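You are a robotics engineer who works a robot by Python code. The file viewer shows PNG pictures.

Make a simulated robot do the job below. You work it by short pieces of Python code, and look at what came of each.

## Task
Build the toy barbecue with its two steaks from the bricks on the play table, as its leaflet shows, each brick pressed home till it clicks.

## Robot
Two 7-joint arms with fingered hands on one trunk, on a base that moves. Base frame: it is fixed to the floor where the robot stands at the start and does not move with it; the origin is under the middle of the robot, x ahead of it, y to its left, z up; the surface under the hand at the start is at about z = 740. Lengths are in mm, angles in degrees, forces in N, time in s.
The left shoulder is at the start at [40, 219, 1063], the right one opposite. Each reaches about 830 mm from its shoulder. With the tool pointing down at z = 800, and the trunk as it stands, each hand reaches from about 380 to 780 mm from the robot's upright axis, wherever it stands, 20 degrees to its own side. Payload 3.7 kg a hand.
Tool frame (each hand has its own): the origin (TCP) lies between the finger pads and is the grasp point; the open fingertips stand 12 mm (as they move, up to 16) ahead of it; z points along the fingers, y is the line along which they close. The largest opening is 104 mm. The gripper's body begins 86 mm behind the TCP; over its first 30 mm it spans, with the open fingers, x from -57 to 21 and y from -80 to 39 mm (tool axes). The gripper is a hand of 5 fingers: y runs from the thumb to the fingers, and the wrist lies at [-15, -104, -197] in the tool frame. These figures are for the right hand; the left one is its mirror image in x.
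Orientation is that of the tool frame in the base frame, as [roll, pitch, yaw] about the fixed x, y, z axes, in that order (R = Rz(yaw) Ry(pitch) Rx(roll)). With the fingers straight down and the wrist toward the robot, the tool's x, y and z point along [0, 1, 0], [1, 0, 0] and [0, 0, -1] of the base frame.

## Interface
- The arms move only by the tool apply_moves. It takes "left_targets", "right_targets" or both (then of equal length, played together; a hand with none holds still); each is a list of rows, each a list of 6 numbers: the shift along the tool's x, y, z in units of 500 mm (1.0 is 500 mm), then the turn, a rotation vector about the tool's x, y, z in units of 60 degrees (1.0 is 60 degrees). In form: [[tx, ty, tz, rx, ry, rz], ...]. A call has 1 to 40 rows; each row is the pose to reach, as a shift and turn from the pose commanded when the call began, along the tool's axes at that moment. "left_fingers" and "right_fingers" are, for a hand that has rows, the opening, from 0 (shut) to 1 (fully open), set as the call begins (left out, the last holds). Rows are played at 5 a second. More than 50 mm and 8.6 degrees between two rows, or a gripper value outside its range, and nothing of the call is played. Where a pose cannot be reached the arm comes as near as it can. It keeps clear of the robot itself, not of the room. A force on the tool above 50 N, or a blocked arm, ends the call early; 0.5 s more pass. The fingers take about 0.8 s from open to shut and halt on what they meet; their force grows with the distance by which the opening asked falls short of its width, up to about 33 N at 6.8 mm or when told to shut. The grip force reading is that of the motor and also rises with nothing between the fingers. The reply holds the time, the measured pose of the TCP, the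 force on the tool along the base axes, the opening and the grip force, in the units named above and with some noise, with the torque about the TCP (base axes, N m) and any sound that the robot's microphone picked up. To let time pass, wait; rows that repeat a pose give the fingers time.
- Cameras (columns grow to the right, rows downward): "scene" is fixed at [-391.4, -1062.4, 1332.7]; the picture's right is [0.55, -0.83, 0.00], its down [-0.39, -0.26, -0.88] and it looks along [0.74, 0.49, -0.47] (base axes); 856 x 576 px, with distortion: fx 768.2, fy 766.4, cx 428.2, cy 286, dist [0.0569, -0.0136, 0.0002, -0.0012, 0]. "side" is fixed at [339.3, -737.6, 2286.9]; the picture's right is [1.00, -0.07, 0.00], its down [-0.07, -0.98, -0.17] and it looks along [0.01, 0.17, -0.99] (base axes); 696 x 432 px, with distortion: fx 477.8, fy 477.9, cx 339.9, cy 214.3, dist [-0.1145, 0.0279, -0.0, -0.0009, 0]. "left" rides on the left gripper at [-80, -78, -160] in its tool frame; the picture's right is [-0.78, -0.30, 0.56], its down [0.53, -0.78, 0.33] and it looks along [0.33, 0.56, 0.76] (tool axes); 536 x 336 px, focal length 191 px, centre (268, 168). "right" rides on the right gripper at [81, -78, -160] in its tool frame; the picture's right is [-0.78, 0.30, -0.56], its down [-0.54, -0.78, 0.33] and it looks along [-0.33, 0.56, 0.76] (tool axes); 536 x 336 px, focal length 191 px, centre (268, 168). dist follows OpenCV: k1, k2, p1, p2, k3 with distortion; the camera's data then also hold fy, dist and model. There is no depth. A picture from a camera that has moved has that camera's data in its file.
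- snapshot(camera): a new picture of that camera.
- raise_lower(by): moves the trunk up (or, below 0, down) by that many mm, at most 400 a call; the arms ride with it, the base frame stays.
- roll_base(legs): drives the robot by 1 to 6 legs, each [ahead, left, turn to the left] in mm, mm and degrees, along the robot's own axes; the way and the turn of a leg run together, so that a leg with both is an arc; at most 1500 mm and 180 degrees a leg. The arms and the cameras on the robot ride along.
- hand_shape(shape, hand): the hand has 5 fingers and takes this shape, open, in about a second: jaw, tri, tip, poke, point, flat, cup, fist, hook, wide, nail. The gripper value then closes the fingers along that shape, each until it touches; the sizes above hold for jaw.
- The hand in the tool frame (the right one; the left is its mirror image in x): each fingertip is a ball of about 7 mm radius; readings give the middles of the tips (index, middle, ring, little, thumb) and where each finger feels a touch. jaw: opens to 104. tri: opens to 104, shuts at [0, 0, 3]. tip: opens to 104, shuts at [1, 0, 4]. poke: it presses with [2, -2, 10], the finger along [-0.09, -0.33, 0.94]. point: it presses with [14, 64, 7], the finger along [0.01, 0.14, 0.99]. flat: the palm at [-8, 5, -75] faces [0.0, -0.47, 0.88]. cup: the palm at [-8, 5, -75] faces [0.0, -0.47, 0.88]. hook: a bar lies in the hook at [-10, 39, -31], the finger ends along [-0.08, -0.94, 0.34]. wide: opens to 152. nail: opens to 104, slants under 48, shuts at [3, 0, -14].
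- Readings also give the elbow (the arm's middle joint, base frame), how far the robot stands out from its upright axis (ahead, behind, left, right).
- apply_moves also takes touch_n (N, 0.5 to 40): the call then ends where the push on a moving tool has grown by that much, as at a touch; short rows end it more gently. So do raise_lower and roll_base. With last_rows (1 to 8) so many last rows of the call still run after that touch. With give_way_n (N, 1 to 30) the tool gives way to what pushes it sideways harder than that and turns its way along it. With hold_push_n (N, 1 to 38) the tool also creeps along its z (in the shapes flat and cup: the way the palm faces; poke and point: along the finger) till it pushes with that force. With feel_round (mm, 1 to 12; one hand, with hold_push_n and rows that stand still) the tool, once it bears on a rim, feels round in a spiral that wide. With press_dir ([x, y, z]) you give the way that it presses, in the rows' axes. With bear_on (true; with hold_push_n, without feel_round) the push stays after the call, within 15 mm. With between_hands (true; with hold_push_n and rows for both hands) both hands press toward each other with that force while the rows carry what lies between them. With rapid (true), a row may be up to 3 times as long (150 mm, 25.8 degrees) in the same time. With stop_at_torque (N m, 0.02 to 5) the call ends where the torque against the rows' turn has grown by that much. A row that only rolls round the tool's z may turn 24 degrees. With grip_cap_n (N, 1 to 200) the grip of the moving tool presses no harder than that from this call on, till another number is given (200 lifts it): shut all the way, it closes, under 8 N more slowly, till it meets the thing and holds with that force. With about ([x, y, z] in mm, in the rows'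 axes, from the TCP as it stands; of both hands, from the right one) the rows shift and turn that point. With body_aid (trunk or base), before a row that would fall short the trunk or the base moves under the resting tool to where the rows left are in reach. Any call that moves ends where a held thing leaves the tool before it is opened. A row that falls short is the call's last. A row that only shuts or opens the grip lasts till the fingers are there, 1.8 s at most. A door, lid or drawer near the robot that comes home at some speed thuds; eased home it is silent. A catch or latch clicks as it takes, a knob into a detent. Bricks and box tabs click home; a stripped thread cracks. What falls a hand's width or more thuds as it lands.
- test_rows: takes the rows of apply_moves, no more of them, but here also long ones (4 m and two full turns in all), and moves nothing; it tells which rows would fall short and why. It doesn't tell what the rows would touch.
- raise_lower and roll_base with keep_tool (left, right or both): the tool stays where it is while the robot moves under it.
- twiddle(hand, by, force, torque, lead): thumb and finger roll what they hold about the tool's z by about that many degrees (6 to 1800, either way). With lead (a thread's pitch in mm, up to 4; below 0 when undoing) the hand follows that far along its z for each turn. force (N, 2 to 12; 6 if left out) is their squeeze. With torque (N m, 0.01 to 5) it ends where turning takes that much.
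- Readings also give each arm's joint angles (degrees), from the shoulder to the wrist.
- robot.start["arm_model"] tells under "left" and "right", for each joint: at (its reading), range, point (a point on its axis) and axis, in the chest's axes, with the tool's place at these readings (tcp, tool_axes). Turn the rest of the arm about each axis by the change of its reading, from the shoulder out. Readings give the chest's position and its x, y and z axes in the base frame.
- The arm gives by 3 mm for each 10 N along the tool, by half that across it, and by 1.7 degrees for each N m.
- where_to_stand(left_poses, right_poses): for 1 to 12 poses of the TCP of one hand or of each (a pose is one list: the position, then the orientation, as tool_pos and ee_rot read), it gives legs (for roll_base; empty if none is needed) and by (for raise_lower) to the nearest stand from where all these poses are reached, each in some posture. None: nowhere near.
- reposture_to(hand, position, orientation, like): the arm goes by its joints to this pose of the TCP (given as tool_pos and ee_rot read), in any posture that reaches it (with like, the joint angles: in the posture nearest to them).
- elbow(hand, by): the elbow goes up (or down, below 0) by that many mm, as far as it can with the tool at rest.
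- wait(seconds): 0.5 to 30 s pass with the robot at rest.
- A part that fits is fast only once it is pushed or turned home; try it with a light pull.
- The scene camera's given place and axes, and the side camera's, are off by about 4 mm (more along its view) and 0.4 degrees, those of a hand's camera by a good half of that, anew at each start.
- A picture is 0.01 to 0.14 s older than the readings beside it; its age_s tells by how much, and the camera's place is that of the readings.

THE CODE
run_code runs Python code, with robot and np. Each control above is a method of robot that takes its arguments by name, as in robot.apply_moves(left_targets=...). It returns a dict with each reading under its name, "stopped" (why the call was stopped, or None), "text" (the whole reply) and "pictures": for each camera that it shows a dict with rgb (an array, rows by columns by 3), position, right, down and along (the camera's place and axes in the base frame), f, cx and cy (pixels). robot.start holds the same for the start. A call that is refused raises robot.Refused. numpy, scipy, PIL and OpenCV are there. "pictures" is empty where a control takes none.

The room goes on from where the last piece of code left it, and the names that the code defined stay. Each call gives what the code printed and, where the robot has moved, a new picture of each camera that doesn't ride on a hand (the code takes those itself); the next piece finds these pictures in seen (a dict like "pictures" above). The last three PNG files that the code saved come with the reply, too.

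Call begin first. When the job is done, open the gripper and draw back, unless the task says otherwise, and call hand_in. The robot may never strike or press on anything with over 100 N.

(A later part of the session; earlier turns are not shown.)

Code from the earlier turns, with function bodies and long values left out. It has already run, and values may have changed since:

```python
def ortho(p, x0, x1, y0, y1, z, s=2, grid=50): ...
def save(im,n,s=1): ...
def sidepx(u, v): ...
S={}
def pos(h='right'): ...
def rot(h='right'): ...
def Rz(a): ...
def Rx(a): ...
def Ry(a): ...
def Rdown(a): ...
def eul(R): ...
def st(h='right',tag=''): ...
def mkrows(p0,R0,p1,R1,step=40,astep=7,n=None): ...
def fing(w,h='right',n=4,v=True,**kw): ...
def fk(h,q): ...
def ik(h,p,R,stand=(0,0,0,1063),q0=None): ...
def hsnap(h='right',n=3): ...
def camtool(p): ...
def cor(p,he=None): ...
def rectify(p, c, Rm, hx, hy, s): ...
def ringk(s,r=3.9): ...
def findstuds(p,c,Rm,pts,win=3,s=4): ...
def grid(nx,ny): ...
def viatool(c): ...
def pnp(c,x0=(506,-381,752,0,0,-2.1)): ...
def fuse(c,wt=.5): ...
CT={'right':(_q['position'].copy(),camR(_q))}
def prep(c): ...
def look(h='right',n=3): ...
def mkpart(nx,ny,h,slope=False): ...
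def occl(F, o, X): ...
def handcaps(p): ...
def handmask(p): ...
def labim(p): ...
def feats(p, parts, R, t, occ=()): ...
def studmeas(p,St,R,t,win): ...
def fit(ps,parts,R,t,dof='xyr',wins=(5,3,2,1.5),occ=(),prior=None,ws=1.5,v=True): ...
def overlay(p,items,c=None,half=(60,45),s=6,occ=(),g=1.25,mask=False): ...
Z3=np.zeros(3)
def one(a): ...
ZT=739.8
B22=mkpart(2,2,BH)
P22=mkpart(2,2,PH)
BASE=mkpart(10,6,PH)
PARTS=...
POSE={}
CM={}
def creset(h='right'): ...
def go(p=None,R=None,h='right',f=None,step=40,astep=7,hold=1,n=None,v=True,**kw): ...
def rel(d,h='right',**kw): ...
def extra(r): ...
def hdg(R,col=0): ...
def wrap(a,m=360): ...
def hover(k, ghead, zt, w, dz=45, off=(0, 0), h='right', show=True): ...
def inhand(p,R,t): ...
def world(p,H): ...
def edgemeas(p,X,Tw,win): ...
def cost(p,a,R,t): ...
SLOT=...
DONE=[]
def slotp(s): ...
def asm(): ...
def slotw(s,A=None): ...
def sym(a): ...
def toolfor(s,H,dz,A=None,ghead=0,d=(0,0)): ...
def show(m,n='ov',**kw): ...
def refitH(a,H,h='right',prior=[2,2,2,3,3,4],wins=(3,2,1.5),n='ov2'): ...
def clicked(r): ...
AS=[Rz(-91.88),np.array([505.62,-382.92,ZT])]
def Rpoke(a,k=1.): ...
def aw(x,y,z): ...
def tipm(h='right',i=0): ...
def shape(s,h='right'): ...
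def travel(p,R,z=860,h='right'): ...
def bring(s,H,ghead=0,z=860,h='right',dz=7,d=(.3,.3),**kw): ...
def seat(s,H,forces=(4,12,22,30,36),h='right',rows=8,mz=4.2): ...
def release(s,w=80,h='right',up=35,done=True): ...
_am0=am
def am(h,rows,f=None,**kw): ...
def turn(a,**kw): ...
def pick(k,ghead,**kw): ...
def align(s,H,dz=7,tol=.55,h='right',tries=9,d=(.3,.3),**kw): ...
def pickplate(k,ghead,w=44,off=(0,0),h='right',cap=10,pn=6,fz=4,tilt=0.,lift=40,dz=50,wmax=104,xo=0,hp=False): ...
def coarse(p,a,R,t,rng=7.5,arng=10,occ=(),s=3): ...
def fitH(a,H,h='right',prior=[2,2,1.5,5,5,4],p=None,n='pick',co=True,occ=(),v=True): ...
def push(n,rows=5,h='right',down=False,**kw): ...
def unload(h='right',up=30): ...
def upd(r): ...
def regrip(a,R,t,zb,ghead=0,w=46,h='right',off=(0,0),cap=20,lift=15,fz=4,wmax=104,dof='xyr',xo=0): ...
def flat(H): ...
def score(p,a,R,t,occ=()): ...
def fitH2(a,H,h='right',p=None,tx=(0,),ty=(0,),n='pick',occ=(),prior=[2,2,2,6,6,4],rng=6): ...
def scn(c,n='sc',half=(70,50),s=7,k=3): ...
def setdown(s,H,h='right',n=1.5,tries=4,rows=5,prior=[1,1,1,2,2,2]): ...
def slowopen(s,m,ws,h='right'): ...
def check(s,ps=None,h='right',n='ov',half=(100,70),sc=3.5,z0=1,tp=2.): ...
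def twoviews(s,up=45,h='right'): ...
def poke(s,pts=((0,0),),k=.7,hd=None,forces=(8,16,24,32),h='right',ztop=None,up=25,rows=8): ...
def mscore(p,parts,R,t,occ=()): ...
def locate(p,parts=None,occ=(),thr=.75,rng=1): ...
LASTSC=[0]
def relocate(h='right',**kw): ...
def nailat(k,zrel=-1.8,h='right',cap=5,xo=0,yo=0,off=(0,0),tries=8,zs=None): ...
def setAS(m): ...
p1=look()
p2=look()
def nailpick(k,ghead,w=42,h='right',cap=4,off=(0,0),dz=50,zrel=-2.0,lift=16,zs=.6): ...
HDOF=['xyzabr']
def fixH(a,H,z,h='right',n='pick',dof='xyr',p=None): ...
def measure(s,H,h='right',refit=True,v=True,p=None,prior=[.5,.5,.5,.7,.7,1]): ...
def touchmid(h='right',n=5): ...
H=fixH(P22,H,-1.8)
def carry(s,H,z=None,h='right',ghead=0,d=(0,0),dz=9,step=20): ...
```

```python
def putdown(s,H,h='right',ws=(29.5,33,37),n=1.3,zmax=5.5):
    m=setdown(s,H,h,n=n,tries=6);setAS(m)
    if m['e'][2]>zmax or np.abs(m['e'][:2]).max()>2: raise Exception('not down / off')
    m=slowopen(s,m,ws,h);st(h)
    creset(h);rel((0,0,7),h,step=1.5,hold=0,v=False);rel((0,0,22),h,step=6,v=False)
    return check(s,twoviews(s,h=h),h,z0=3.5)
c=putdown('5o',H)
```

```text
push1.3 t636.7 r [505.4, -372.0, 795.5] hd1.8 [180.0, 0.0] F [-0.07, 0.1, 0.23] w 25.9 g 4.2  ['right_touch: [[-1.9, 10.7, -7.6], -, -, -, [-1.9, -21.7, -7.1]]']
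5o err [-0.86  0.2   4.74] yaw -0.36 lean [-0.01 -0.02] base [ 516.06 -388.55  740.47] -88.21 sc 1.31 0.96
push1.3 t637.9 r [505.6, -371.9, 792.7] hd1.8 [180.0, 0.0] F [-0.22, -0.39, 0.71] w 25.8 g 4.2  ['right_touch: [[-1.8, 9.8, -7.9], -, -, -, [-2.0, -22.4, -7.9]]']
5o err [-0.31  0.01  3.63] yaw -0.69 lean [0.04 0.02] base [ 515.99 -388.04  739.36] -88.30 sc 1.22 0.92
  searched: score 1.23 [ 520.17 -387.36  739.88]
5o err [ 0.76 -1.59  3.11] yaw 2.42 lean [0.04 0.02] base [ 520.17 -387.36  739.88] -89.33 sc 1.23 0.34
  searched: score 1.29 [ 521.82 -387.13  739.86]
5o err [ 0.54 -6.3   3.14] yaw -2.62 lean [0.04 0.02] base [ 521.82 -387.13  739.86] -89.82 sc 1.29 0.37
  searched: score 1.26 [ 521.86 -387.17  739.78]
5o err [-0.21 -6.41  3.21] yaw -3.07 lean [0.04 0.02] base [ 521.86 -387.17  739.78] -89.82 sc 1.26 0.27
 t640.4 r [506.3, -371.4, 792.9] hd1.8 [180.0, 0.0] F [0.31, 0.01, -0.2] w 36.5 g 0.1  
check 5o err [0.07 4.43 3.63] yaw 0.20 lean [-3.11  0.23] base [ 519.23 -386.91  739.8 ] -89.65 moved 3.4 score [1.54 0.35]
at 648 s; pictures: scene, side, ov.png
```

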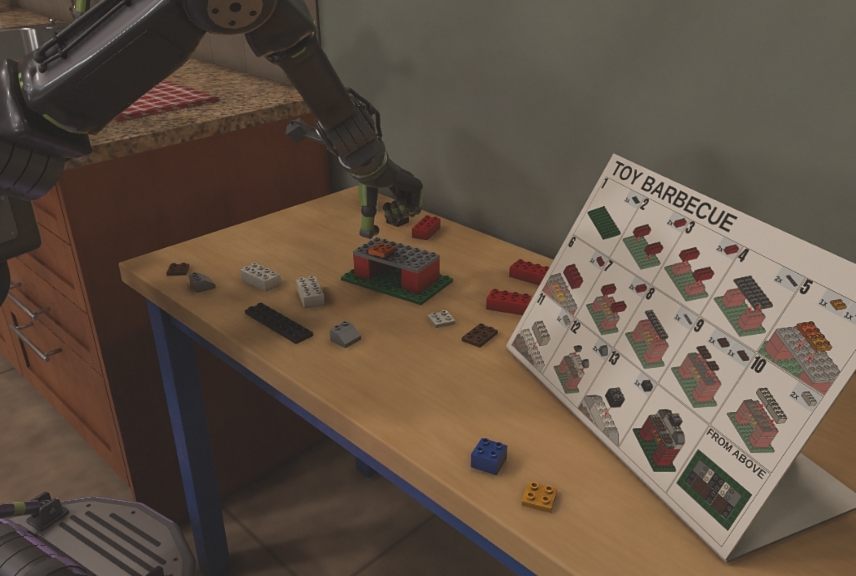

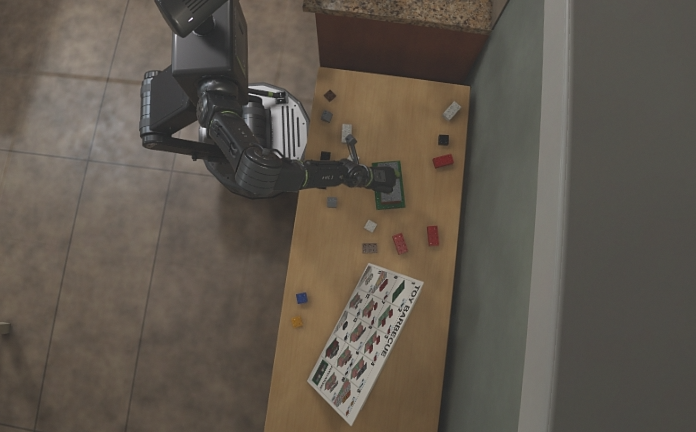

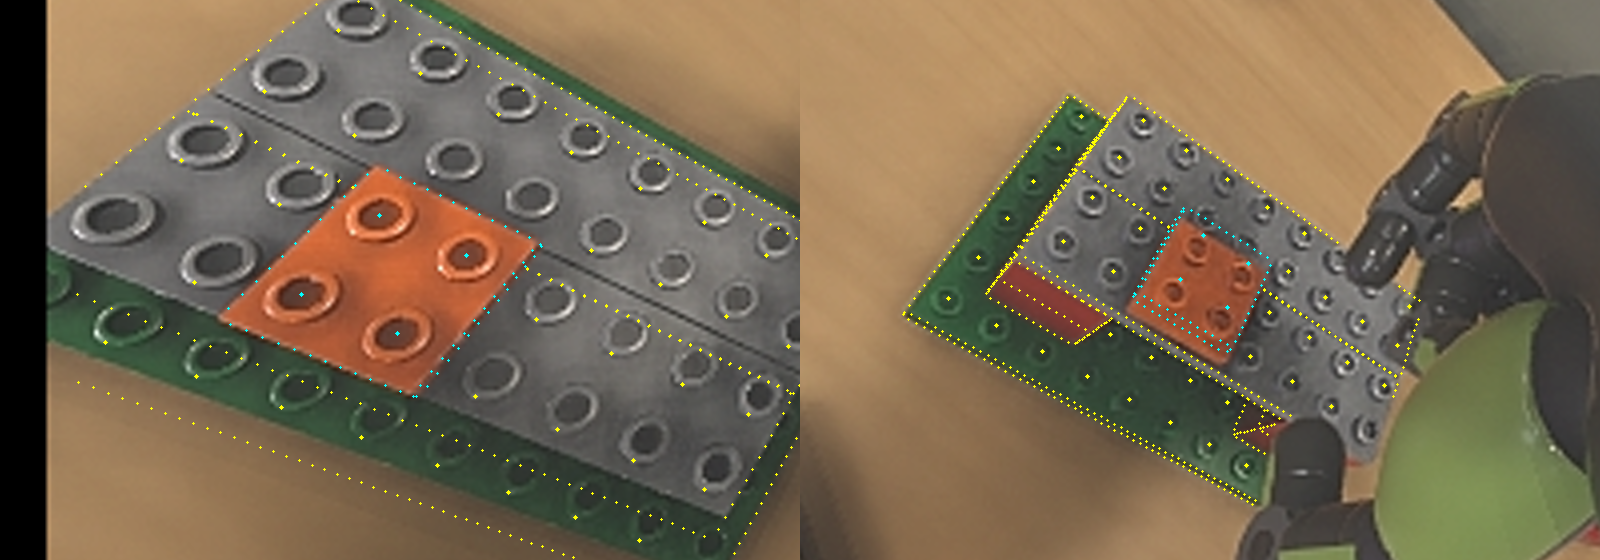

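```python
_check0=check
def check(s,ps=None,h='right',**kw):
    ps=ps or [look(h)];parts=one(BASE)+[slotp(x) for x in DONE if x!=s]
    A=locate(ps[-1],parts,occ=[(SLOT[s][0],*slotw(s))],thr=.9);AS[0]=A[0];AS[1]=np.r_[A[1][:2],ZT]
    return _check0(s,ps,h,**kw)
def inplace(c,tol=1.,zmax=4.6): return np.abs(c['e'][:2]).max()<tol and abs(c['ea'])<2 and c['e'][2]<zmax
def finish(s,pts=((0,0),),**kw):
    shape('poke');ok=poke(s,pts,**{'k':1.,**kw});print('clicked',ok)
    c=check(s,twoviews(s),z0=.3)
    if ok and abs(c['e'][2])<1 and s not in DONE: DONE.append(s)
    return ok
c=check('5o',twoviews('5o'),z0=3.5)
if inplace(c): finish('5o',forces=(7,13,20,28))
```

```text
check 5o err [0.18 0.   3.52] yaw 0.11 lean [-3.16 -0.04] base [ 521.68 -387.46  739.8 ] -89.71 moved 0.6 score [1.58 1.64]
push3 t658.5 r [501.5, -372.3, 810.0] hd-0.7 [160.3, -5.1] F [0.24, -0.12, 0.44] w 0.0 g 0.1  ['right_touch: [[3.8, -2.6, 6.4], -, -, -, -]']
push3 t660.2 r [501.1, -373.7, 810.1] hd-0.7 [160.2, -5.1] F [0.57, -0.65, 2.94] w 0.0 g 0.0  ['right_touch: [[1.1, 2.0, 9.0], -, -, -, -]']
  tip [-0.02 -2.43  3.24]
push7 t662.1 r [502.6, -372.5, 808.5] hd-0.5 [160.0, -5.2] F [1.23, -1.1, 6.04] w 0.0 g 0.1  ['right_touch: [[2.9, -2.8, 6.3], -, -, -, -]']
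  tip [-2.26 -2.56  2.12]
   >> 664.0 heard: click
push13 t664.0 r [501.4, -371.9, 806.5] hd-0.5 [159.8, -5.1] F [-0.45, -1.42, 10.87] w 0.0 g 0.2  ['right_touch: [[2.0, 2.3, 10.2], -, -, -, -]', 'heard: click']
  tip [-1.66 -2.88 -0.86]
clicked True
  searched: score 1.45 [ 516.78 -386.51  739.49]
check 5o err [ 0.12 -0.14 -0.4 ] yaw 0.09 lean [-1.19 -1.24] base [ 517.05 -386.36  739.8 ] -89.16 moved 0.3 score [1.67 1.36]
at 671 s; pictures: scene, side, ov.png
```

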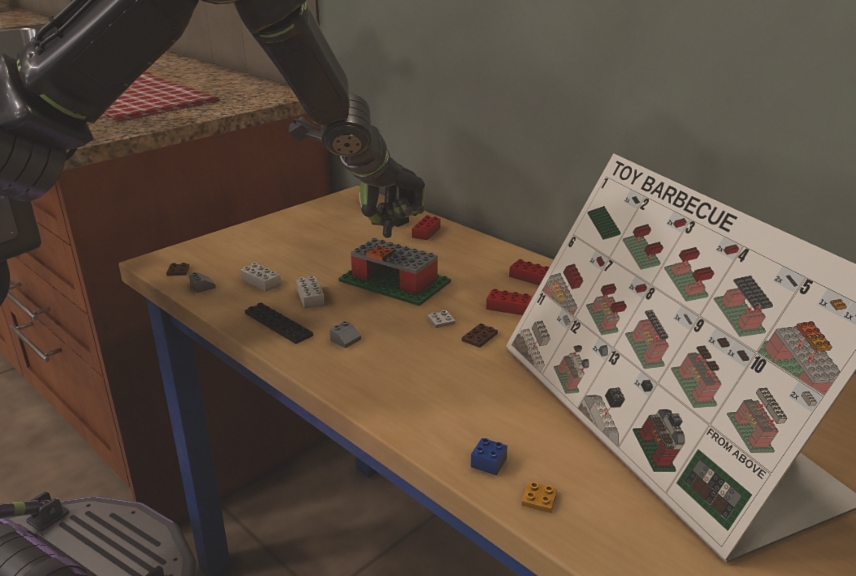

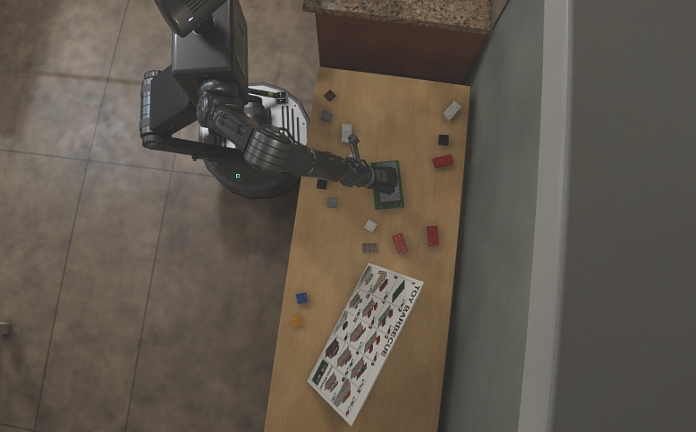

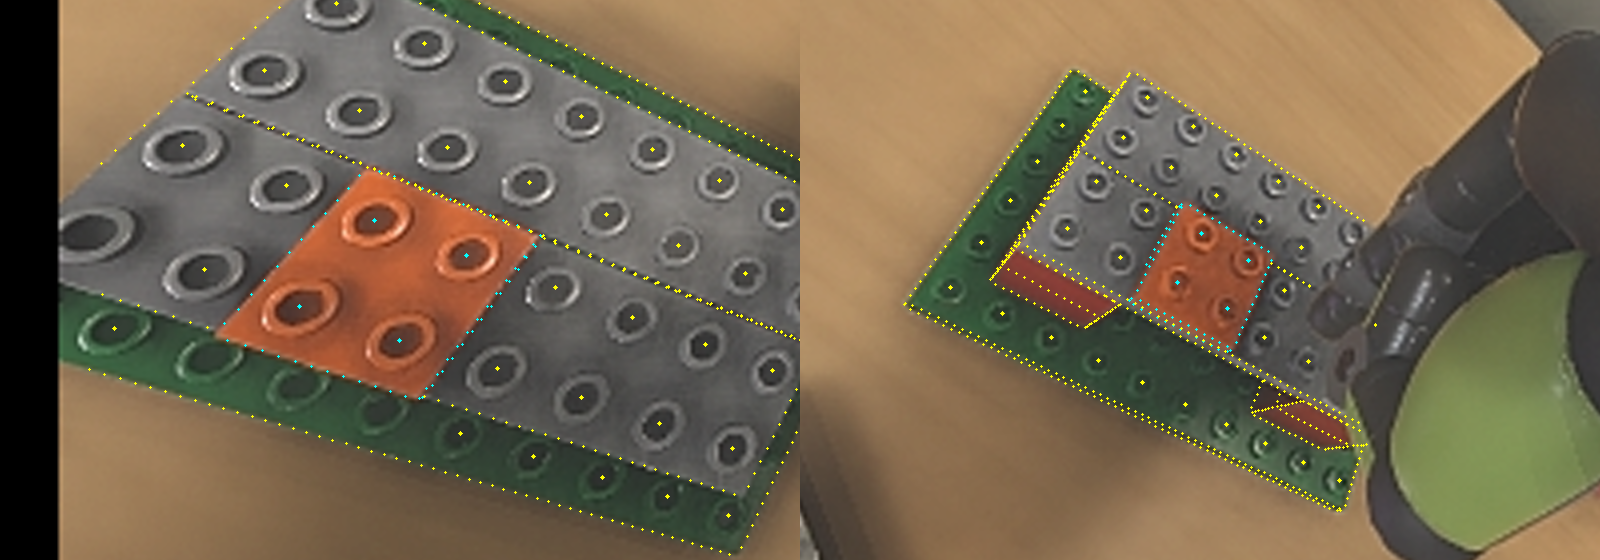

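```python
print(DONE)
def reach(p,R,h='right'):
    c=CM[h];rows=mkrows(c['p'],c['R'],p,R,step=100,astep=30)
    r=robot.test_rows(**{h+'_targets':[[float(x) for x in q] for q in rows]});print(r['text'][:400]);return r
go((430,-450,870),Rdown(0),v=False);shape('nail');fing(42,v=False)
go((215,-760,850),Rdown(5),v=False)
r=reach((192,-810,735),Rdown(12.3))
```

```text
['2a', '2b', '3a', '3b', '4f', '4b', '5o']
right hand would fall short: row 2 (row 2: the arm is stretched; short by 48.0 mm and 3.0 degrees; no clear posture reaches the last pose from here; it does with the base 0.0 mm ahead and -100.0 to the left; it does with the tool turned by [-29.0, -6.0, 0.0] degrees about the base axes; with body_aid the robot looks for a place from which the rows are in reach)
right fingertips at the last pose, a
at 679 s; pictures: scene, side
```

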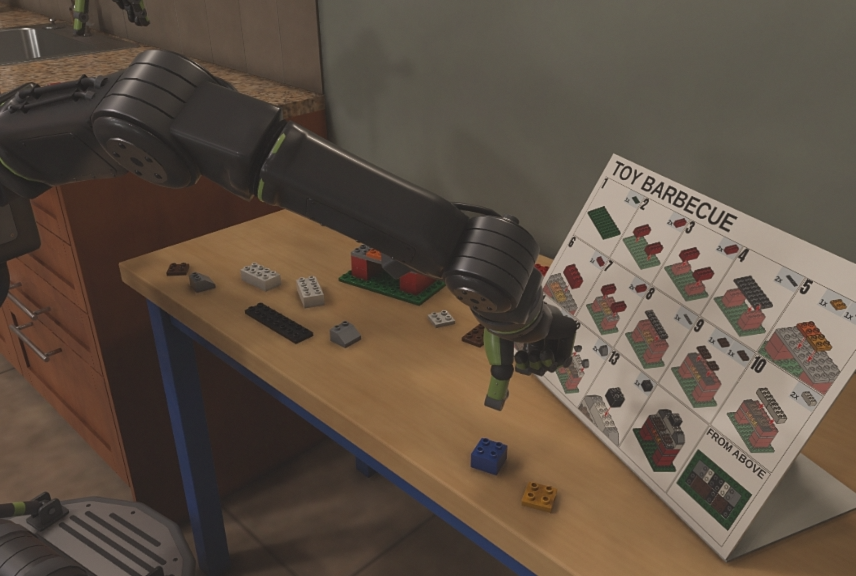

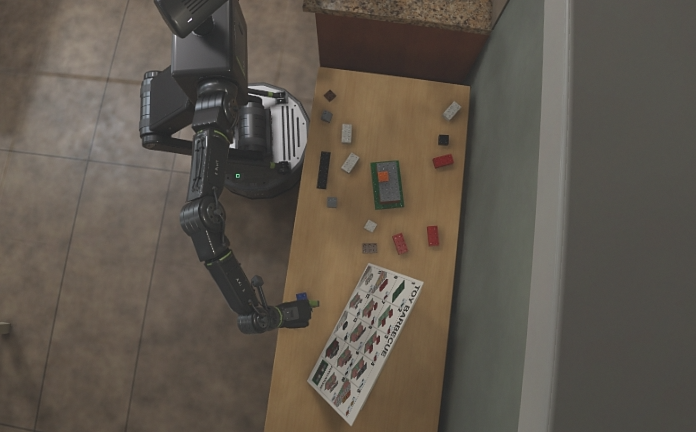

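```python
go((250,-640,860),Rdown(0),v=False)
def roll(a,l,t=0):
    r=upd(robot.roll_base(legs=[[a,l,t]]));print(S['robot x, y, heading'],r['stopped'],extra(r));creset('right');creset('left');st()
roll(-30,-110)
go((205,-790,830),Rdown(10),v=False);reach((192,-810,735),Rdown(12.3))
HDOF[0]='xyzabr'
H=nailpick('T',12,cap=3.5)
print(touchmid(n=3))
```

```text
[-27.3, -107.0, -0.8] None []
 t682.1 r [214.9, -745.0, 858.4] hd-0.0 [180.0, -0.1] F [0.4, 0.6, -0.2] w 42.8 g 0.1  
every row is in reach
right fingertips at the last pose, as now bent (base frame): [[219.0, -803.0, 749.0], [190.0, -820.0, 782.0], [191.0, -836.0, 790.0], [192.0, -847.0, 796.0], [164.0, -815.0, 750.0]]
fit [ 192.57 -810.07  739.8 ] ang [ 0.    0.   13.16] n 140 studs 7 med 0.61 p80 0.85
in hand [ 0.73 -0.41 -3.26] tcp z 736.4
in hand [ 0.12  0.48 -2.11] tcp z 737.4
 t691.1 r [192.6, -809.9, 737.9] hd13.4 [179.8, -0.1] F [-0.01, -0.02, 0.47] w 25.4 g 3.1  ['right_touch: [[-1.3, 10.7, -6.5], -, -, -, [-1.5, -21.7, -6.2]]']
H [-1.45 -3.61  2.22] lean [2.64 0.09] yaw 90.8 score 1.31
 t693.6 r [192.1, -810.3, 753.8] hd13.4 [179.8, 0.0] F [0.8, -0.1, -1.8] w 24.9 g 4.1  ['right_touch: [[-0.6, 11.2, -7.5], -, -, -, [-1.6, -21.3, -6.9]]']
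H [-1.7  -3.22  2.57] lean [ 4.81 -0.99] yaw 90.6 score 1.28
 t695.6 r [192.1, -810.3, 753.7] hd13.4 [179.8, -0.1] F [0.06, 0.06, -0.02] w 24.9 g 3.6  ['right_touch: [[-1.4, 11.5, -7.3], -, -, -, [-2.3, -21.1, -7.1]]']
H [-1.83 -3.    2.93] lean [ 4.69 -1.35] yaw 90.5 score 1.26
[[ -0.6   11.03  -7.  ]
 [ -2.17 -21.    -6.9 ]]
at 697 s; pictures: scene, side, pick.png
```

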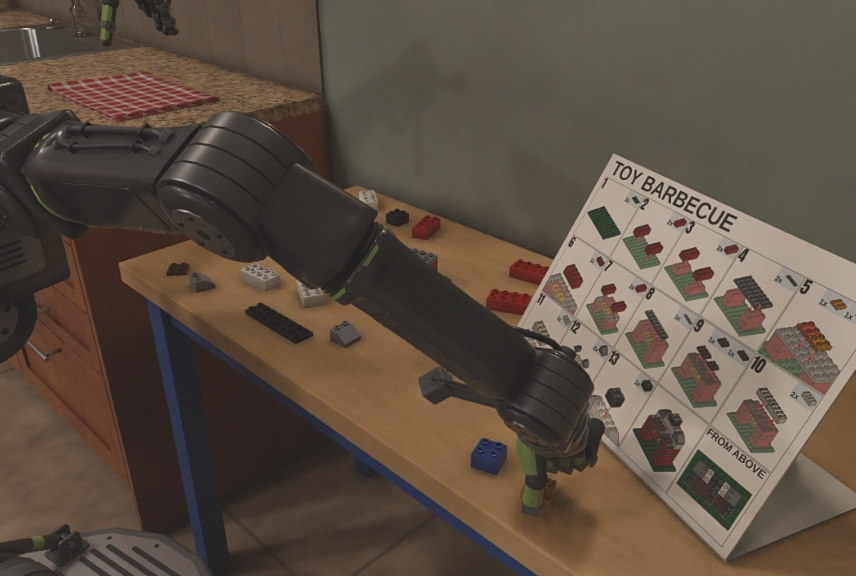

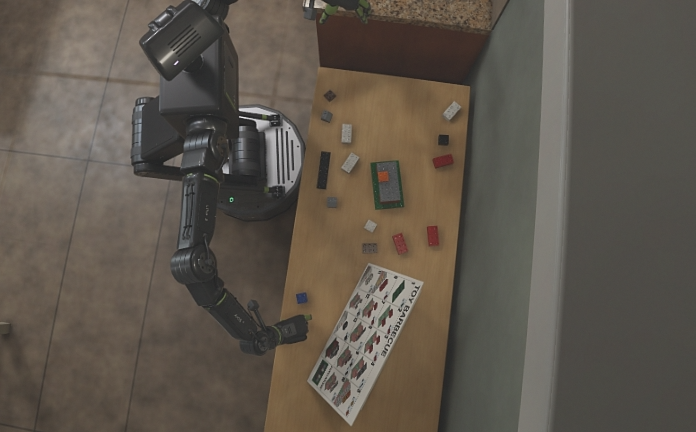

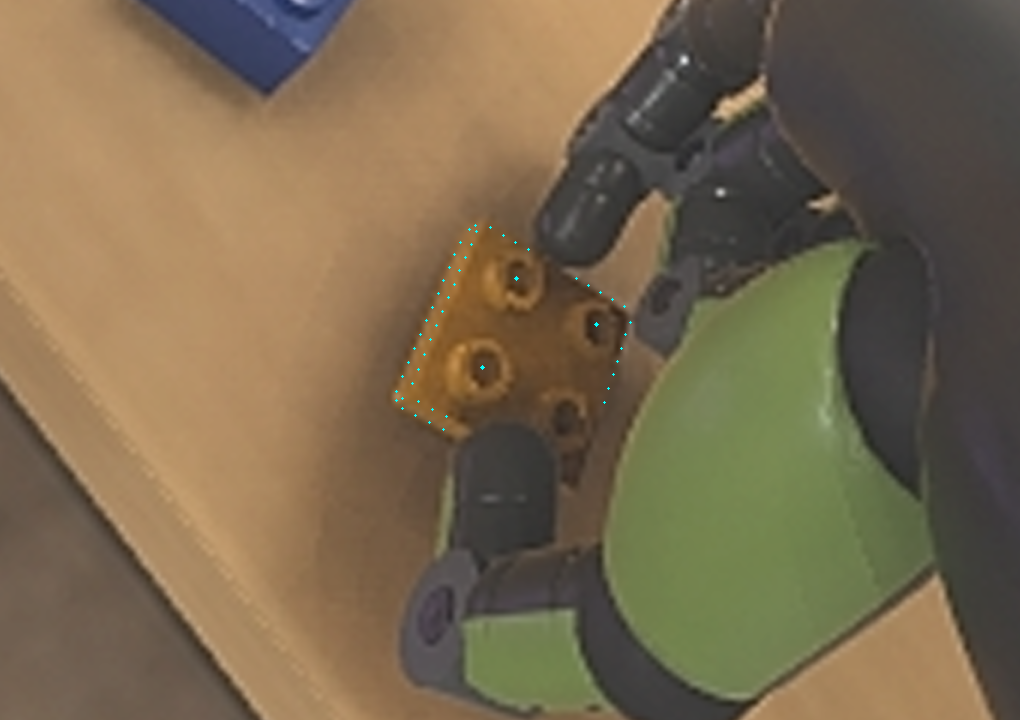

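```python
fixH(P22,H,-1.5,dof='xyabr',n=None);H=fixH(P22,H,-1.5,n=None);HDOF[0]='xyr'
go([195,-805,835],None,step=12,v=False);go([300,-560,840],Rdown(0),step=20,v=False)
m=carry('5y',H,dz=9,d=(.7,0))
c=putdown('5y',H,ws=(28.5,32,35.5))
```

```text
H [ 0.03 -5.37 -1.49] lean [ 4.77 -0.31] yaw 92.1 score 0.94
H [ 0.32 -5.16 -1.5 ] lean [ 0. -0.] yaw 91.1 score 0.63
!! off by [ 3.8 -0.9 -2.8]
5y err [ 0.23 -0.92 31.96] yaw -0.02 lean [ 0.25 -0.03] base [ 517.54 -386.05  739.88] -89.08 sc 1.49 0.74
5y err [-1.81 -0.27 10.51] yaw 0.01 lean [ 0.2  -0.03] base [ 517.35 -386.68  738.85] -89.08 sc 1.39 1.35
5y err [ 0.86 -0.05  8.93] yaw -0.07 lean [ 0.29 -0.05] base [ 517.92 -385.86  739.57] -89.06 sc 1.46 1.43
push1.3 t710.2 r [507.3, -403.3, 796.1] hd2.2 [179.9, -0.3] F [0.26, -0.13, -0.15] w 24.9 g 3.4  ['right_touch: [[-2.0, 11.8, -7.4], -, -, -, [-2.6, -21.1, -7.3]]']
5y err [ 0.78 -0.32  6.89] yaw -0.08 lean [ 0.28 -0.02] base [ 517.5  -386.31  739.55] -89.02 sc 1.43 1.45
push1.3 t711.5 r [507.6, -403.3, 792.7] hd2.2 [179.9, -0.3] F [-0.12, -0.07, 0.02] w 24.9 g 3.8  ['right_touch: [[-1.2, 11.2, -6.9], -, -, -, [-1.6, -21.7, -6.6]]']
5y err [ 0.26 -0.43  3.94] yaw 0.21 lean [ 0.25 -0.05] base [ 518.42 -386.65  739.14] -88.80 sc 1.35 1.16
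push1.3 t712.7 r [507.6, -403.3, 792.6] hd2.2 [179.9, -0.3] F [-0.17, 0.3, 1.09] w 24.9 g 3.5  ['right_touch: [[-1.0, 10.8, -7.2], -, -, -, [-2.2, -21.0, -7.3]]']
5y err [ 0.28 -0.45  3.71] yaw 0.00 lean [ 0.24 -0.05] base [ 518.32 -386.69  739.27] -88.84 sc 1.36 1.31
5y err [ 0.19 -0.2   3.42] yaw 0.65 lean [ 0.24 -0.04] base [ 520.68 -386.46  739.57] -88.26 sc 1.33 1.41
5y err [ 0.66 -3.15  3.43] yaw 0.72 lean [ 0.24 -0.04] base [ 522.33 -385.95  739.56] -87.94 sc 1.39 0.42
5y err [ 0.66 -3.19  3.47] yaw 0.49 lean [ 0.24 -0.04] base [ 522.27 -385.91  739.52] -87.94 sc 1.38 0.42
 t715.4 r [506.7, -404.2, 792.0] hd2.2 [179.9, -0.3] F [-0.18, -0.31, 0.13] w 35.4 g 0.0  
check 5y err [-0.04 -0.    3.26] yaw 0.24 lean [0.93 1.72] base [ 523.2  -385.47  739.8 ] -87.97 moved 0.4 score [1.64 1.57]
at 723 s; pictures: scene, side, ov.png
```

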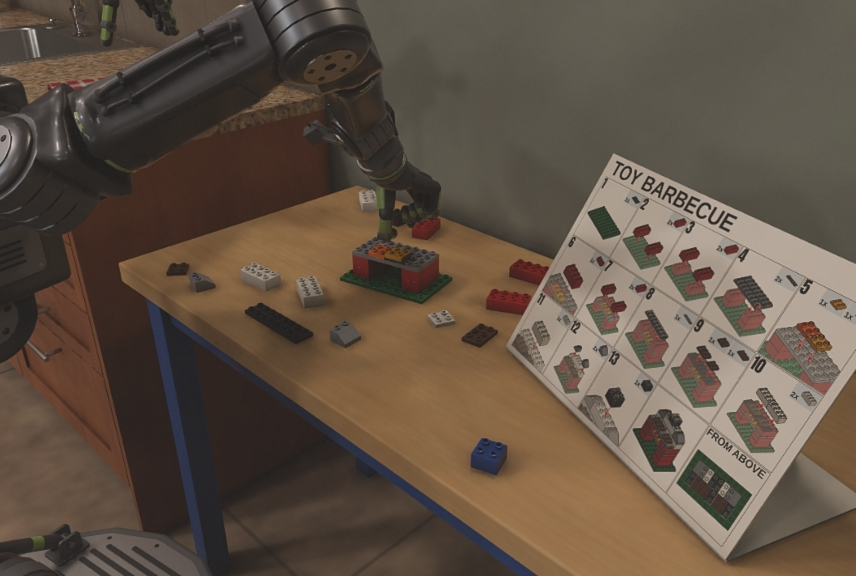

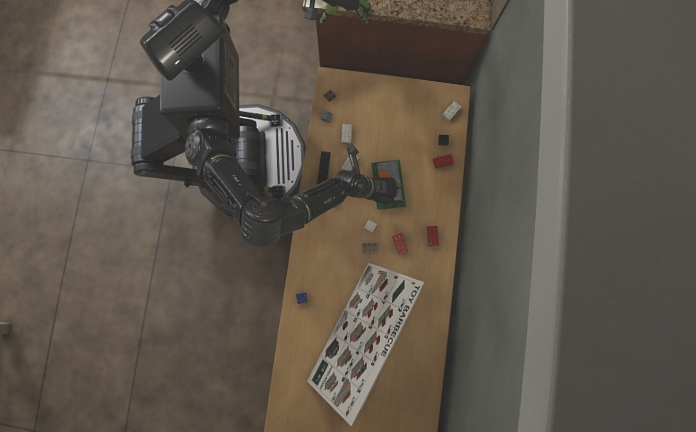

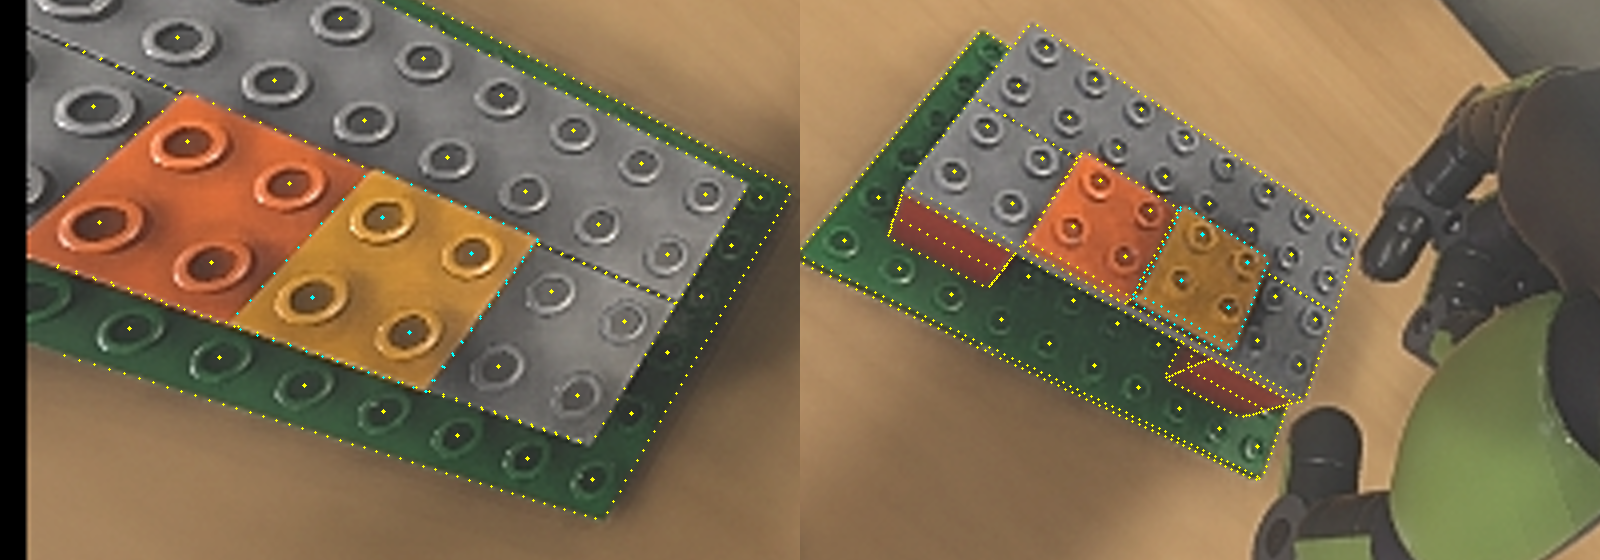

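```python
ok=finish('5y',forces=(7,13,20,28))
print(DONE)
if ok:
    go((500,-440,880),Rdown(-10),v=False);shape('tri');fing(50,v=False);turn(11)
    HDOF[0]='xyzabr'
    go((640,-555,850),Rdown(0),v=False);reach((650,-568,755),Rdown(0))
    H=pick('D',0,zb=14.5,w=50,cap=14)
```

```text
push3 t730.3 r [503.5, -403.3, 808.8] hd1.1 [160.7, -4.9] F [0.07, 0.22, 0.33] w 0.0 g 0.2  ['right_touch: [[3.1, -0.4, 8.1], -, -, -, -]']
push3 t731.9 r [504.2, -403.9, 809.7] hd1.0 [160.6, -4.9] F [0.62, -0.6, 2.95] w 0.0 g 0.1  ['right_touch: [[2.5, 0.3, 7.9], -, -, -, -]']
  tip [-0.75 -1.77  3.42]
push7 t734.0 r [504.9, -403.9, 809.5] hd0.9 [160.5, -5.0] F [1.19, -1.12, 5.95] w 0.0 g 0.1  ['right_touch: [[2.2, -1.2, 6.9], -, -, -, -]']
  tip [-0.73 -1.06  3.22]
   >> 736.1 heard: click
push13 t736.1 r [502.7, -402.4, 805.0] hd1.1 [160.2, -5.0] F [-1.75, -1.64, 11.14] w 0.0 g 0.0  ['right_touch: [[1.5, 3.9, 8.3], -, -, -, -]', 'heard: click']
  tip [-2.19 -1.98 -2.01]
clicked True
!! off by [ 58.73 -60.47   1.3 ]
 t743.2 r [551.5, -487.5, 843.7] hd2.5 [179.6, -0.3] F [0.4, -0.1, 0.5] w 0.0 g 0.1  ['right hand out of reach, approached as far as the arm can: row 2 (row 2: joint 2, 7 at its end (1 is at the shoulder); short by 23.0 mm and 1.0 degrees)']
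Traceback (most recent call last):
  File "code70", line 10, in finish
    c=check(s,twoviews(s),z0=.3)
              ~~~~~~~~^^^
  File "code55", line 23, in twoviews
    go([t[0]-15,t[1]-25,z],Rdown(hd),h,hold=2,v=False);p2=look(h)
    ~~^^^^^^^^^^^^^^^^^^^^^^^^^^^^^^^^^^^^^^^^^^^^^^^^
  File "code16", line 19, in go
    rows=mkrows(c['p'],c['R'],p,R,step,astep,n);r=am(h,rows+[rows[-1]]*hold,f,**kw)
                                                  ~~^^^^^^^^^^^^^^^^^^^^^^^^^^^^^^^
  File "code29", line 8, in am
    st(h);raise Exception('fell short')
          ^^^^^^^^^^^^^^^^^^^^^^^^^^^^^
Exception: fell short
at 743 s; pictures: scene, side
```

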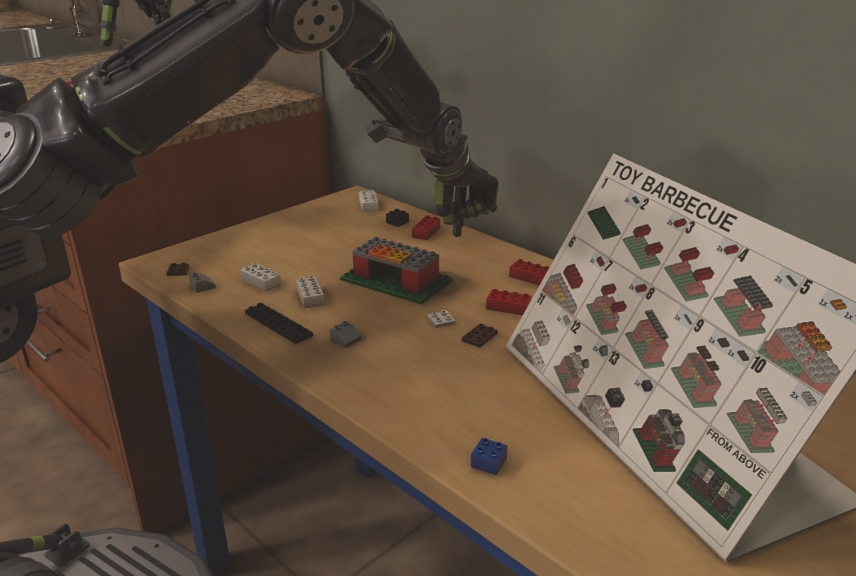

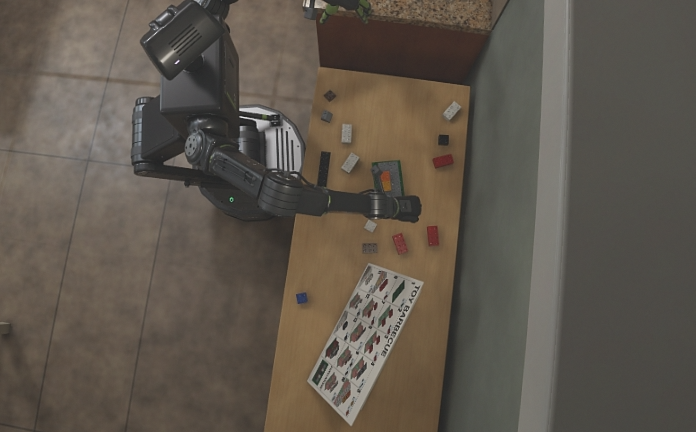

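```python
print(S['right_joint angles'],S['right_elbow'])
creset();rel((0,0,30),v=False)
def elb(by,h='right'):
    r=upd(robot.elbow(hand=h,by=by));creset(h);print(S[h+'_joint angles'],S[h+'_elbow'],extra(r),r['stopped'])
elb(-150)
c=check('5y',twoviews('5y'),z0=.3);print(S['right_joint angles'],S['right_elbow'])
```

```text
[-48.7, 146.8, 4.5, 85.6, -27.5, 10.1, 171.9] [217.0, -502.1, 1225.9]
[-44.6, 147.1, 3.9, 85.6, -26.5, 13.9, 171.3] [203.8, -499.7, 1239.9] ['right hand out of reach, approached as far as the arm can: row 1'] None
!! off by [ 61.93 -59.37  -1.7 ]
 t747.3 r [554.7, -486.4, 840.7] hd2.7 [179.9, -0.6] F [-0.4, 0.0, 0.3] w 0.0 g 0.0  ['right hand out of reach, approached as far as the arm can: row 2 (row 2: joint 2, 7 at its end (1 is at the shoulder); short by 22.0 mm and 1.0 degrees)']
Traceback (most recent call last):
  File "code75", line 7, in <module>
    c=check('5y',twoviews('5y'),z0=.3);print(S['right_joint angles'],S['right_elbow'])
                 ~~~~~~~~^^^^^^
  File "code55", line 23, in twoviews
    go([t[0]-15,t[1]-25,z],Rdown(hd),h,hold=2,v=False);p2=look(h)
    ~~^^^^^^^^^^^^^^^^^^^^^^^^^^^^^^^^^^^^^^^^^^^^^^^^
  File "code16", line 19, in go
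    rows=mkrows(c['p'],c['R'],p,R,step,astep,n);r=am(h,rows+[rows[-1]]*hold,f,**kw)
                                                  ~~^^^^^^^^^^^^^^^^^^^^^^^^^^^^^^^
  File "code29", line 8, in am
    st(h);raise Exception('fell short')
          ^^^^^^^^^^^^^^^^^^^^^^^^^^^^^
Exception: fell short
at 747 s; pictures: scene, side
```

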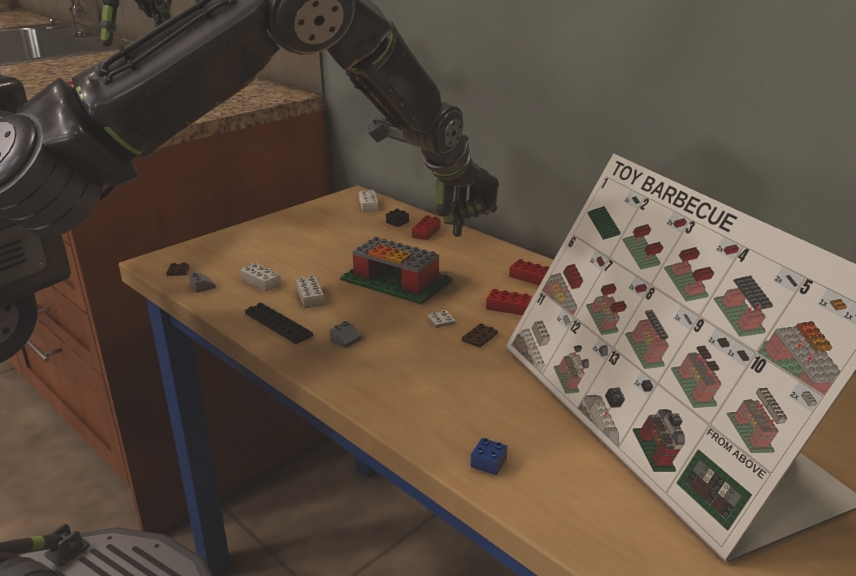

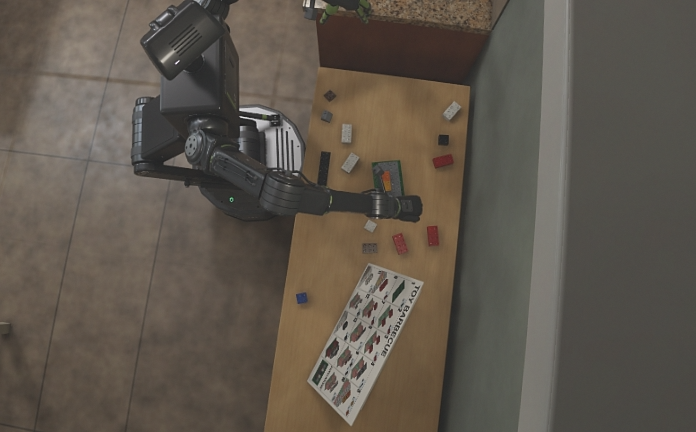

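```python
STRICT=False
creset();rel((0,0,110));creset();STRICT=True
def stand(): x,y,a=S['robot x, y, heading'];return (x,y,a,S['chest position'][2])
def simpath(q1,h='right'):
    q0=np.array(S[h+'_joint angles']);s=stand()
    for k in np.linspace(0,1,9):
        p,R,pts=fk(h,q0+k*(q1-q0));T=lambda v:Rz(s[2])@v+[s[0],s[1],s[3]]
        print(np.round(T(p)),'wrist',np.round(T(pts[5])),'elbow',np.round(T(pts[3])),'z',np.round(Rz(s[2])@R[:,2],1))
LIKE=[45,70,-20,85,70,-70,5]
e,q1=ik('right',(500,-400,950),Rdown(0),stand(),LIKE);print(e,q1,S['right_joint angles']);simpath(q1)
```

```text
t748.4 r [555.4, -487.1, 950.3] hd3.1 [179.9, -1.3] F [-0.8, -0.3, 0.7] w 0.0 g 0.1  
0.004341204632043686 [ 63.35  50.74 -37.16 104.52  55.96 -94.23  33.96] [-37.0, 147.0, 5.9, 81.8, -26.5, 26.2, 171.7]
[ 555. -485.  954.] wrist [ 452. -510. 1151.] elbow [ 183. -497. 1268.] z [ 0.  0. -1.]
[ 568. -563. 1036.] wrist [ 394. -585. 1175.] elbow [ 117. -549. 1263.] z [ 0.4  0.1 -0.9]
[ 552. -650. 1089.] wrist [ 343. -636. 1168.] elbow [  60. -591. 1230.] z [ 0.7 -0.  -0.8]
[ 521. -724. 1095.] wrist [ 311. -661. 1139.] elbow [  23. -621. 1177.] z [ 0.8 -0.2 -0.6]
[ 499. -759. 1052.] wrist [ 306. -658. 1103.] elbow [  13. -638. 1114.] z [ 0.7 -0.3 -0.7]
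[ 499. -734.  987.] wrist [ 324. -628. 1078.] elbow [  32. -641. 1053.] z [ 0.6 -0.2 -0.8]
[ 515. -647.  937.] wrist [ 355. -574. 1075.] elbow [  76. -629. 1006.] z [ 0.4 -0.1 -0.9]
[ 522. -523.  925.] wrist [ 384. -501. 1100.] elbow [ 135. -603.  983.] z [ 0.2  0.1 -1. ]
[ 500. -400.  950.] wrist [ 396. -415. 1147.] elbow [ 200. -565.  987.] z [-0.  0. -1.]
at 748 s; pictures: scene, side
```

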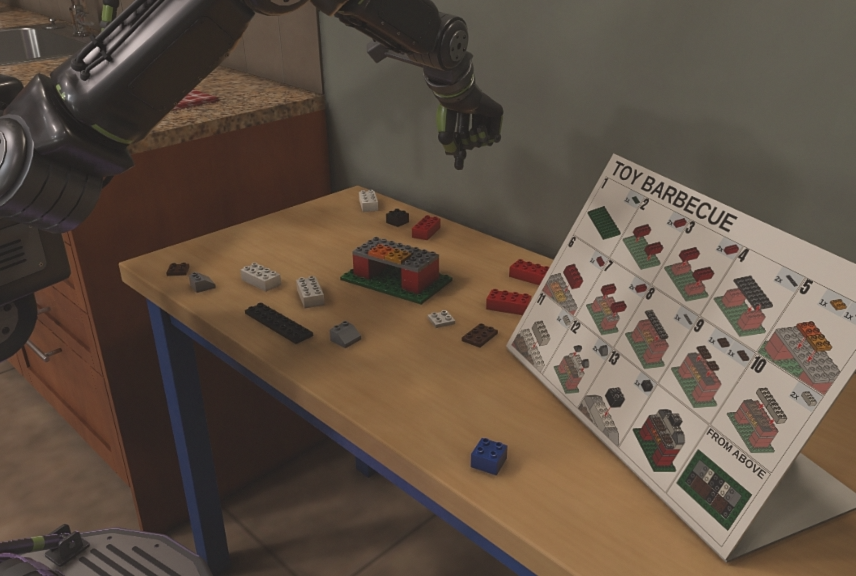

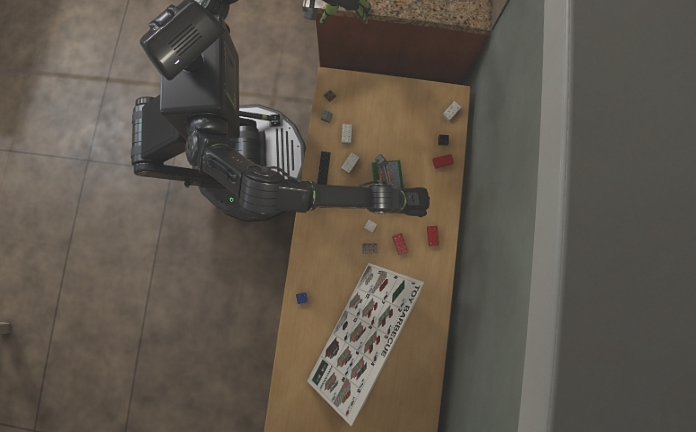

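```python
STRICT=False
go((550,-480,930),Rdown(45));creset();print(S['right_joint angles'],S['right_elbow'])
elb(-220)
STRICT=True
```

```text
t750.2 r [549.5, -475.9, 931.0] hd44.6 [-179.7, 0.4] F [0.6, 0.0, 1.0] w 0.0 g 0.0  
[-54.0, 132.9, 34.5, 65.6, -26.2, 52.4, 123.9] [193.4, -550.2, 1186.1]
[-65.2, 126.2, 59.4, 65.5, -47.7, 58.8, 134.2] [187.9, -572.8, 1138.4] ['right hand out of reach, approached as far as the arm can: row 1'] None
at 751 s; pictures: scene, side
```

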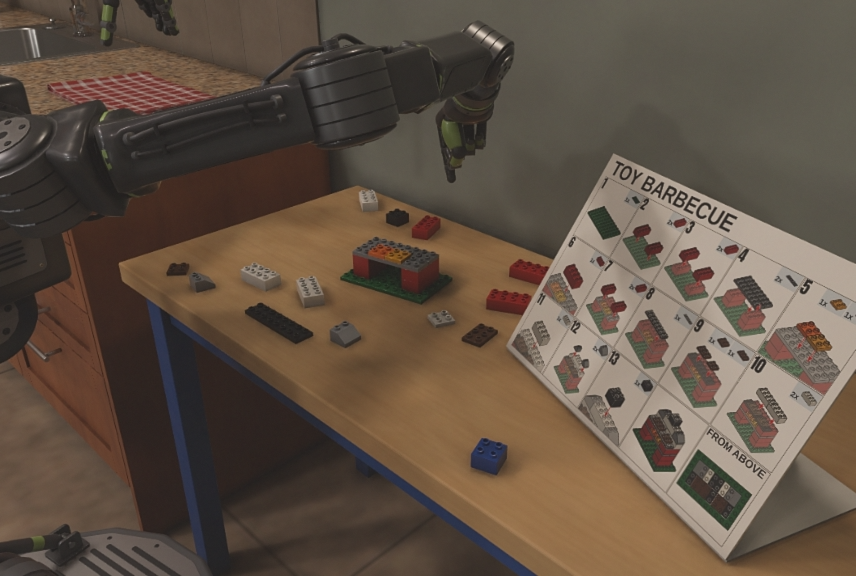

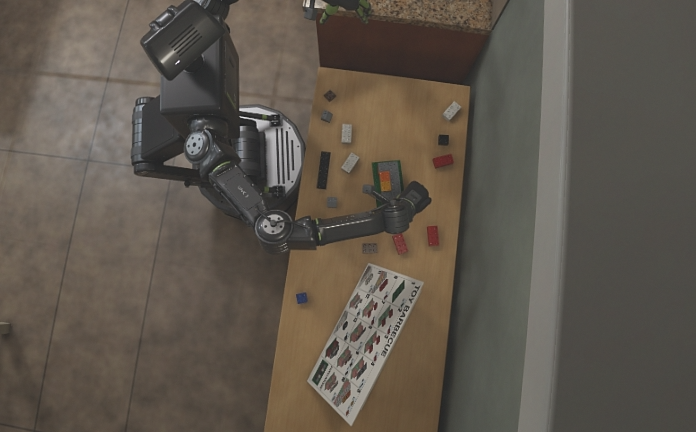

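```python
STRICT=False
go((440,-400,1110),Rdown(40));creset();STRICT=True;print(S['right_joint angles'],S['right_elbow'])
e,q1=ik('right',(440,-400,1080),Rdown(20),stand(),LIKE);print(e,q1);simpath(q1);print(S['left_tool_pos'])
```

```text
t753.3 r [443.4, -398.9, 1109.5] hd39.9 [-179.8, 0.0] F [1.1, -0.5, 0.2] w 0.0 g 0.1  
[-26.9, 126.0, 45.9, 88.8, -47.5, 67.0, 162.7] [106.8, -574.3, 1236.3]
0.00041611834798357944 [  79.65   51.83  -30.57  101.38   77.47 -106.86   17.45]
[ 444. -397. 1113.] wrist [ 374. -474. 1311.] elbow [ 107. -573. 1238.] z [-0. -0. -1.]
[ 468. -414. 1204.] wrist [ 325. -544. 1316.] elbow [  56. -602. 1213.] z [ 0.4  0.3 -0.8]
[ 476. -479. 1299.] wrist [ 286. -597. 1299.] elbow [  23. -624. 1171.] z [ 0.8  0.4 -0.5]
[ 469. -582. 1347.] wrist [ 265. -630. 1269.] elbow [  11. -637. 1121.] z [ 1.   0.2 -0.1]
[ 473. -672. 1317.] wrist [ 267. -639. 1238.] elbow [  24. -641. 1073.] z [ 1.  -0.  -0.1]
[ 500. -690. 1233.] wrist [ 287. -624. 1218.] elbow [  57. -637. 1036.] z [ 0.9 -0.1 -0.4]
[ 525. -617. 1147.] wrist [ 315. -585. 1217.] elbow [ 105. -623. 1017.] z [ 0.7  0.1 -0.7]
[ 508. -496. 1095.] wrist [ 340. -525. 1239.] elbow [ 159. -600. 1020.] z [ 0.4  0.2 -0.9]
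[ 440. -400. 1080.] wrist [ 347. -450. 1277.] elbow [ 209. -570. 1048.] z [ 0.  0. -1.]
[400.8, -0.6, 1111.5]
at 753 s; pictures: scene, side
```

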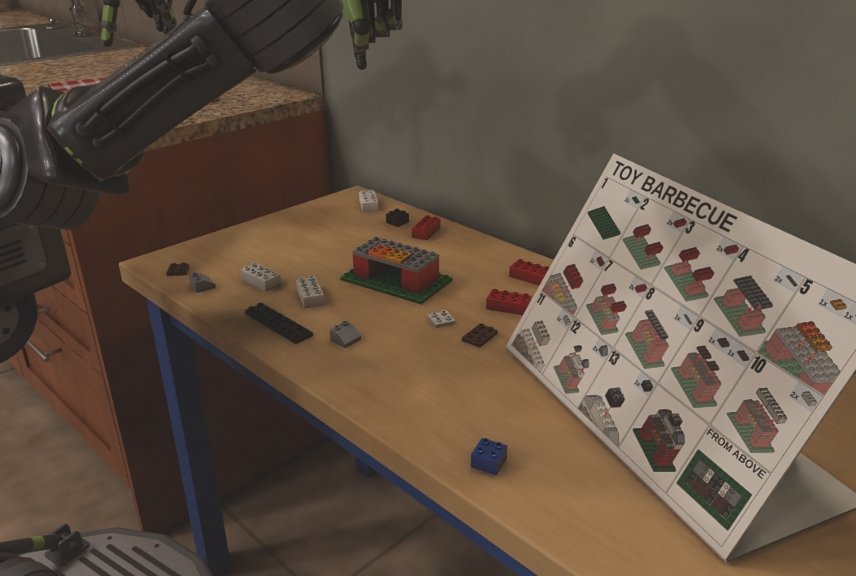

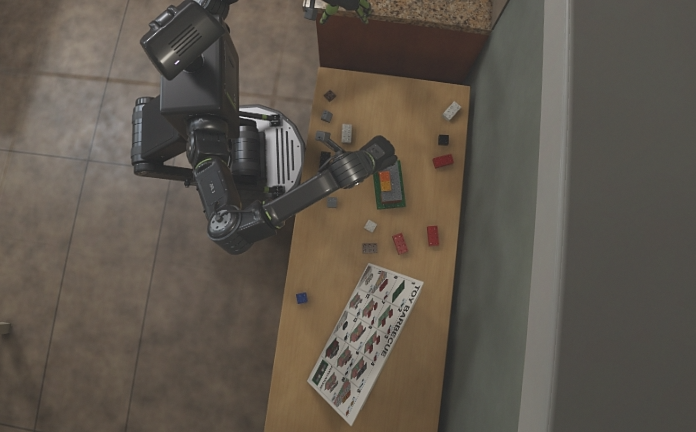

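```python
try:
    r=upd(robot.reposture_to(hand='right',position=[440,-400,1090],orientation=[float(x) for x in eul(Rdown(20))],like=[float(x) for x in q1]));creset();st();print(S['right_joint angles'],S['right_elbow'])
    go((520,-400,880),Rdown(0));print(S['right_joint angles'],S['right_elbow'])
    c=check('5y',twoviews('5y'),z0=.3);print(S['right_joint angles'],S['right_elbow'])
except robot.Refused as ex: print('refused',ex)
```

```text
t758.1 r [441.1, -400.1, 1090.7] hd20.0 [179.9, 0.0] F [-0.1, 0.6, -0.8] w 0.0 g 0.0  
[93.1, 58.9, -50.2, 100.4, 86.1, -96.6, 19.1] [178.3, -592.4, 1092.4]
 t760.2 r [519.3, -398.5, 879.4] hd0.3 [-179.7, -0.1] F [-0.5, 0.2, 0.1] w 0.0 g 0.1  
[70.9, 56.8, -62.4, 101.3, 58.3, -74.7, 40.5] [185.6, -584.2, 1017.4]
check 5y err [-0.18  0.08 -0.54] yaw 0.11 lean [ 0.98 -1.05] base [ 521.65 -386.27  739.8 ] -88.84 moved 0.1 score [1.57 1.57]
[61.9, 64.4, -60.5, 106.2, 57.3, -66.8, 38.9] [142.9, -609.4, 1010.9]
at 764 s; pictures: scene, side, ov.png
```

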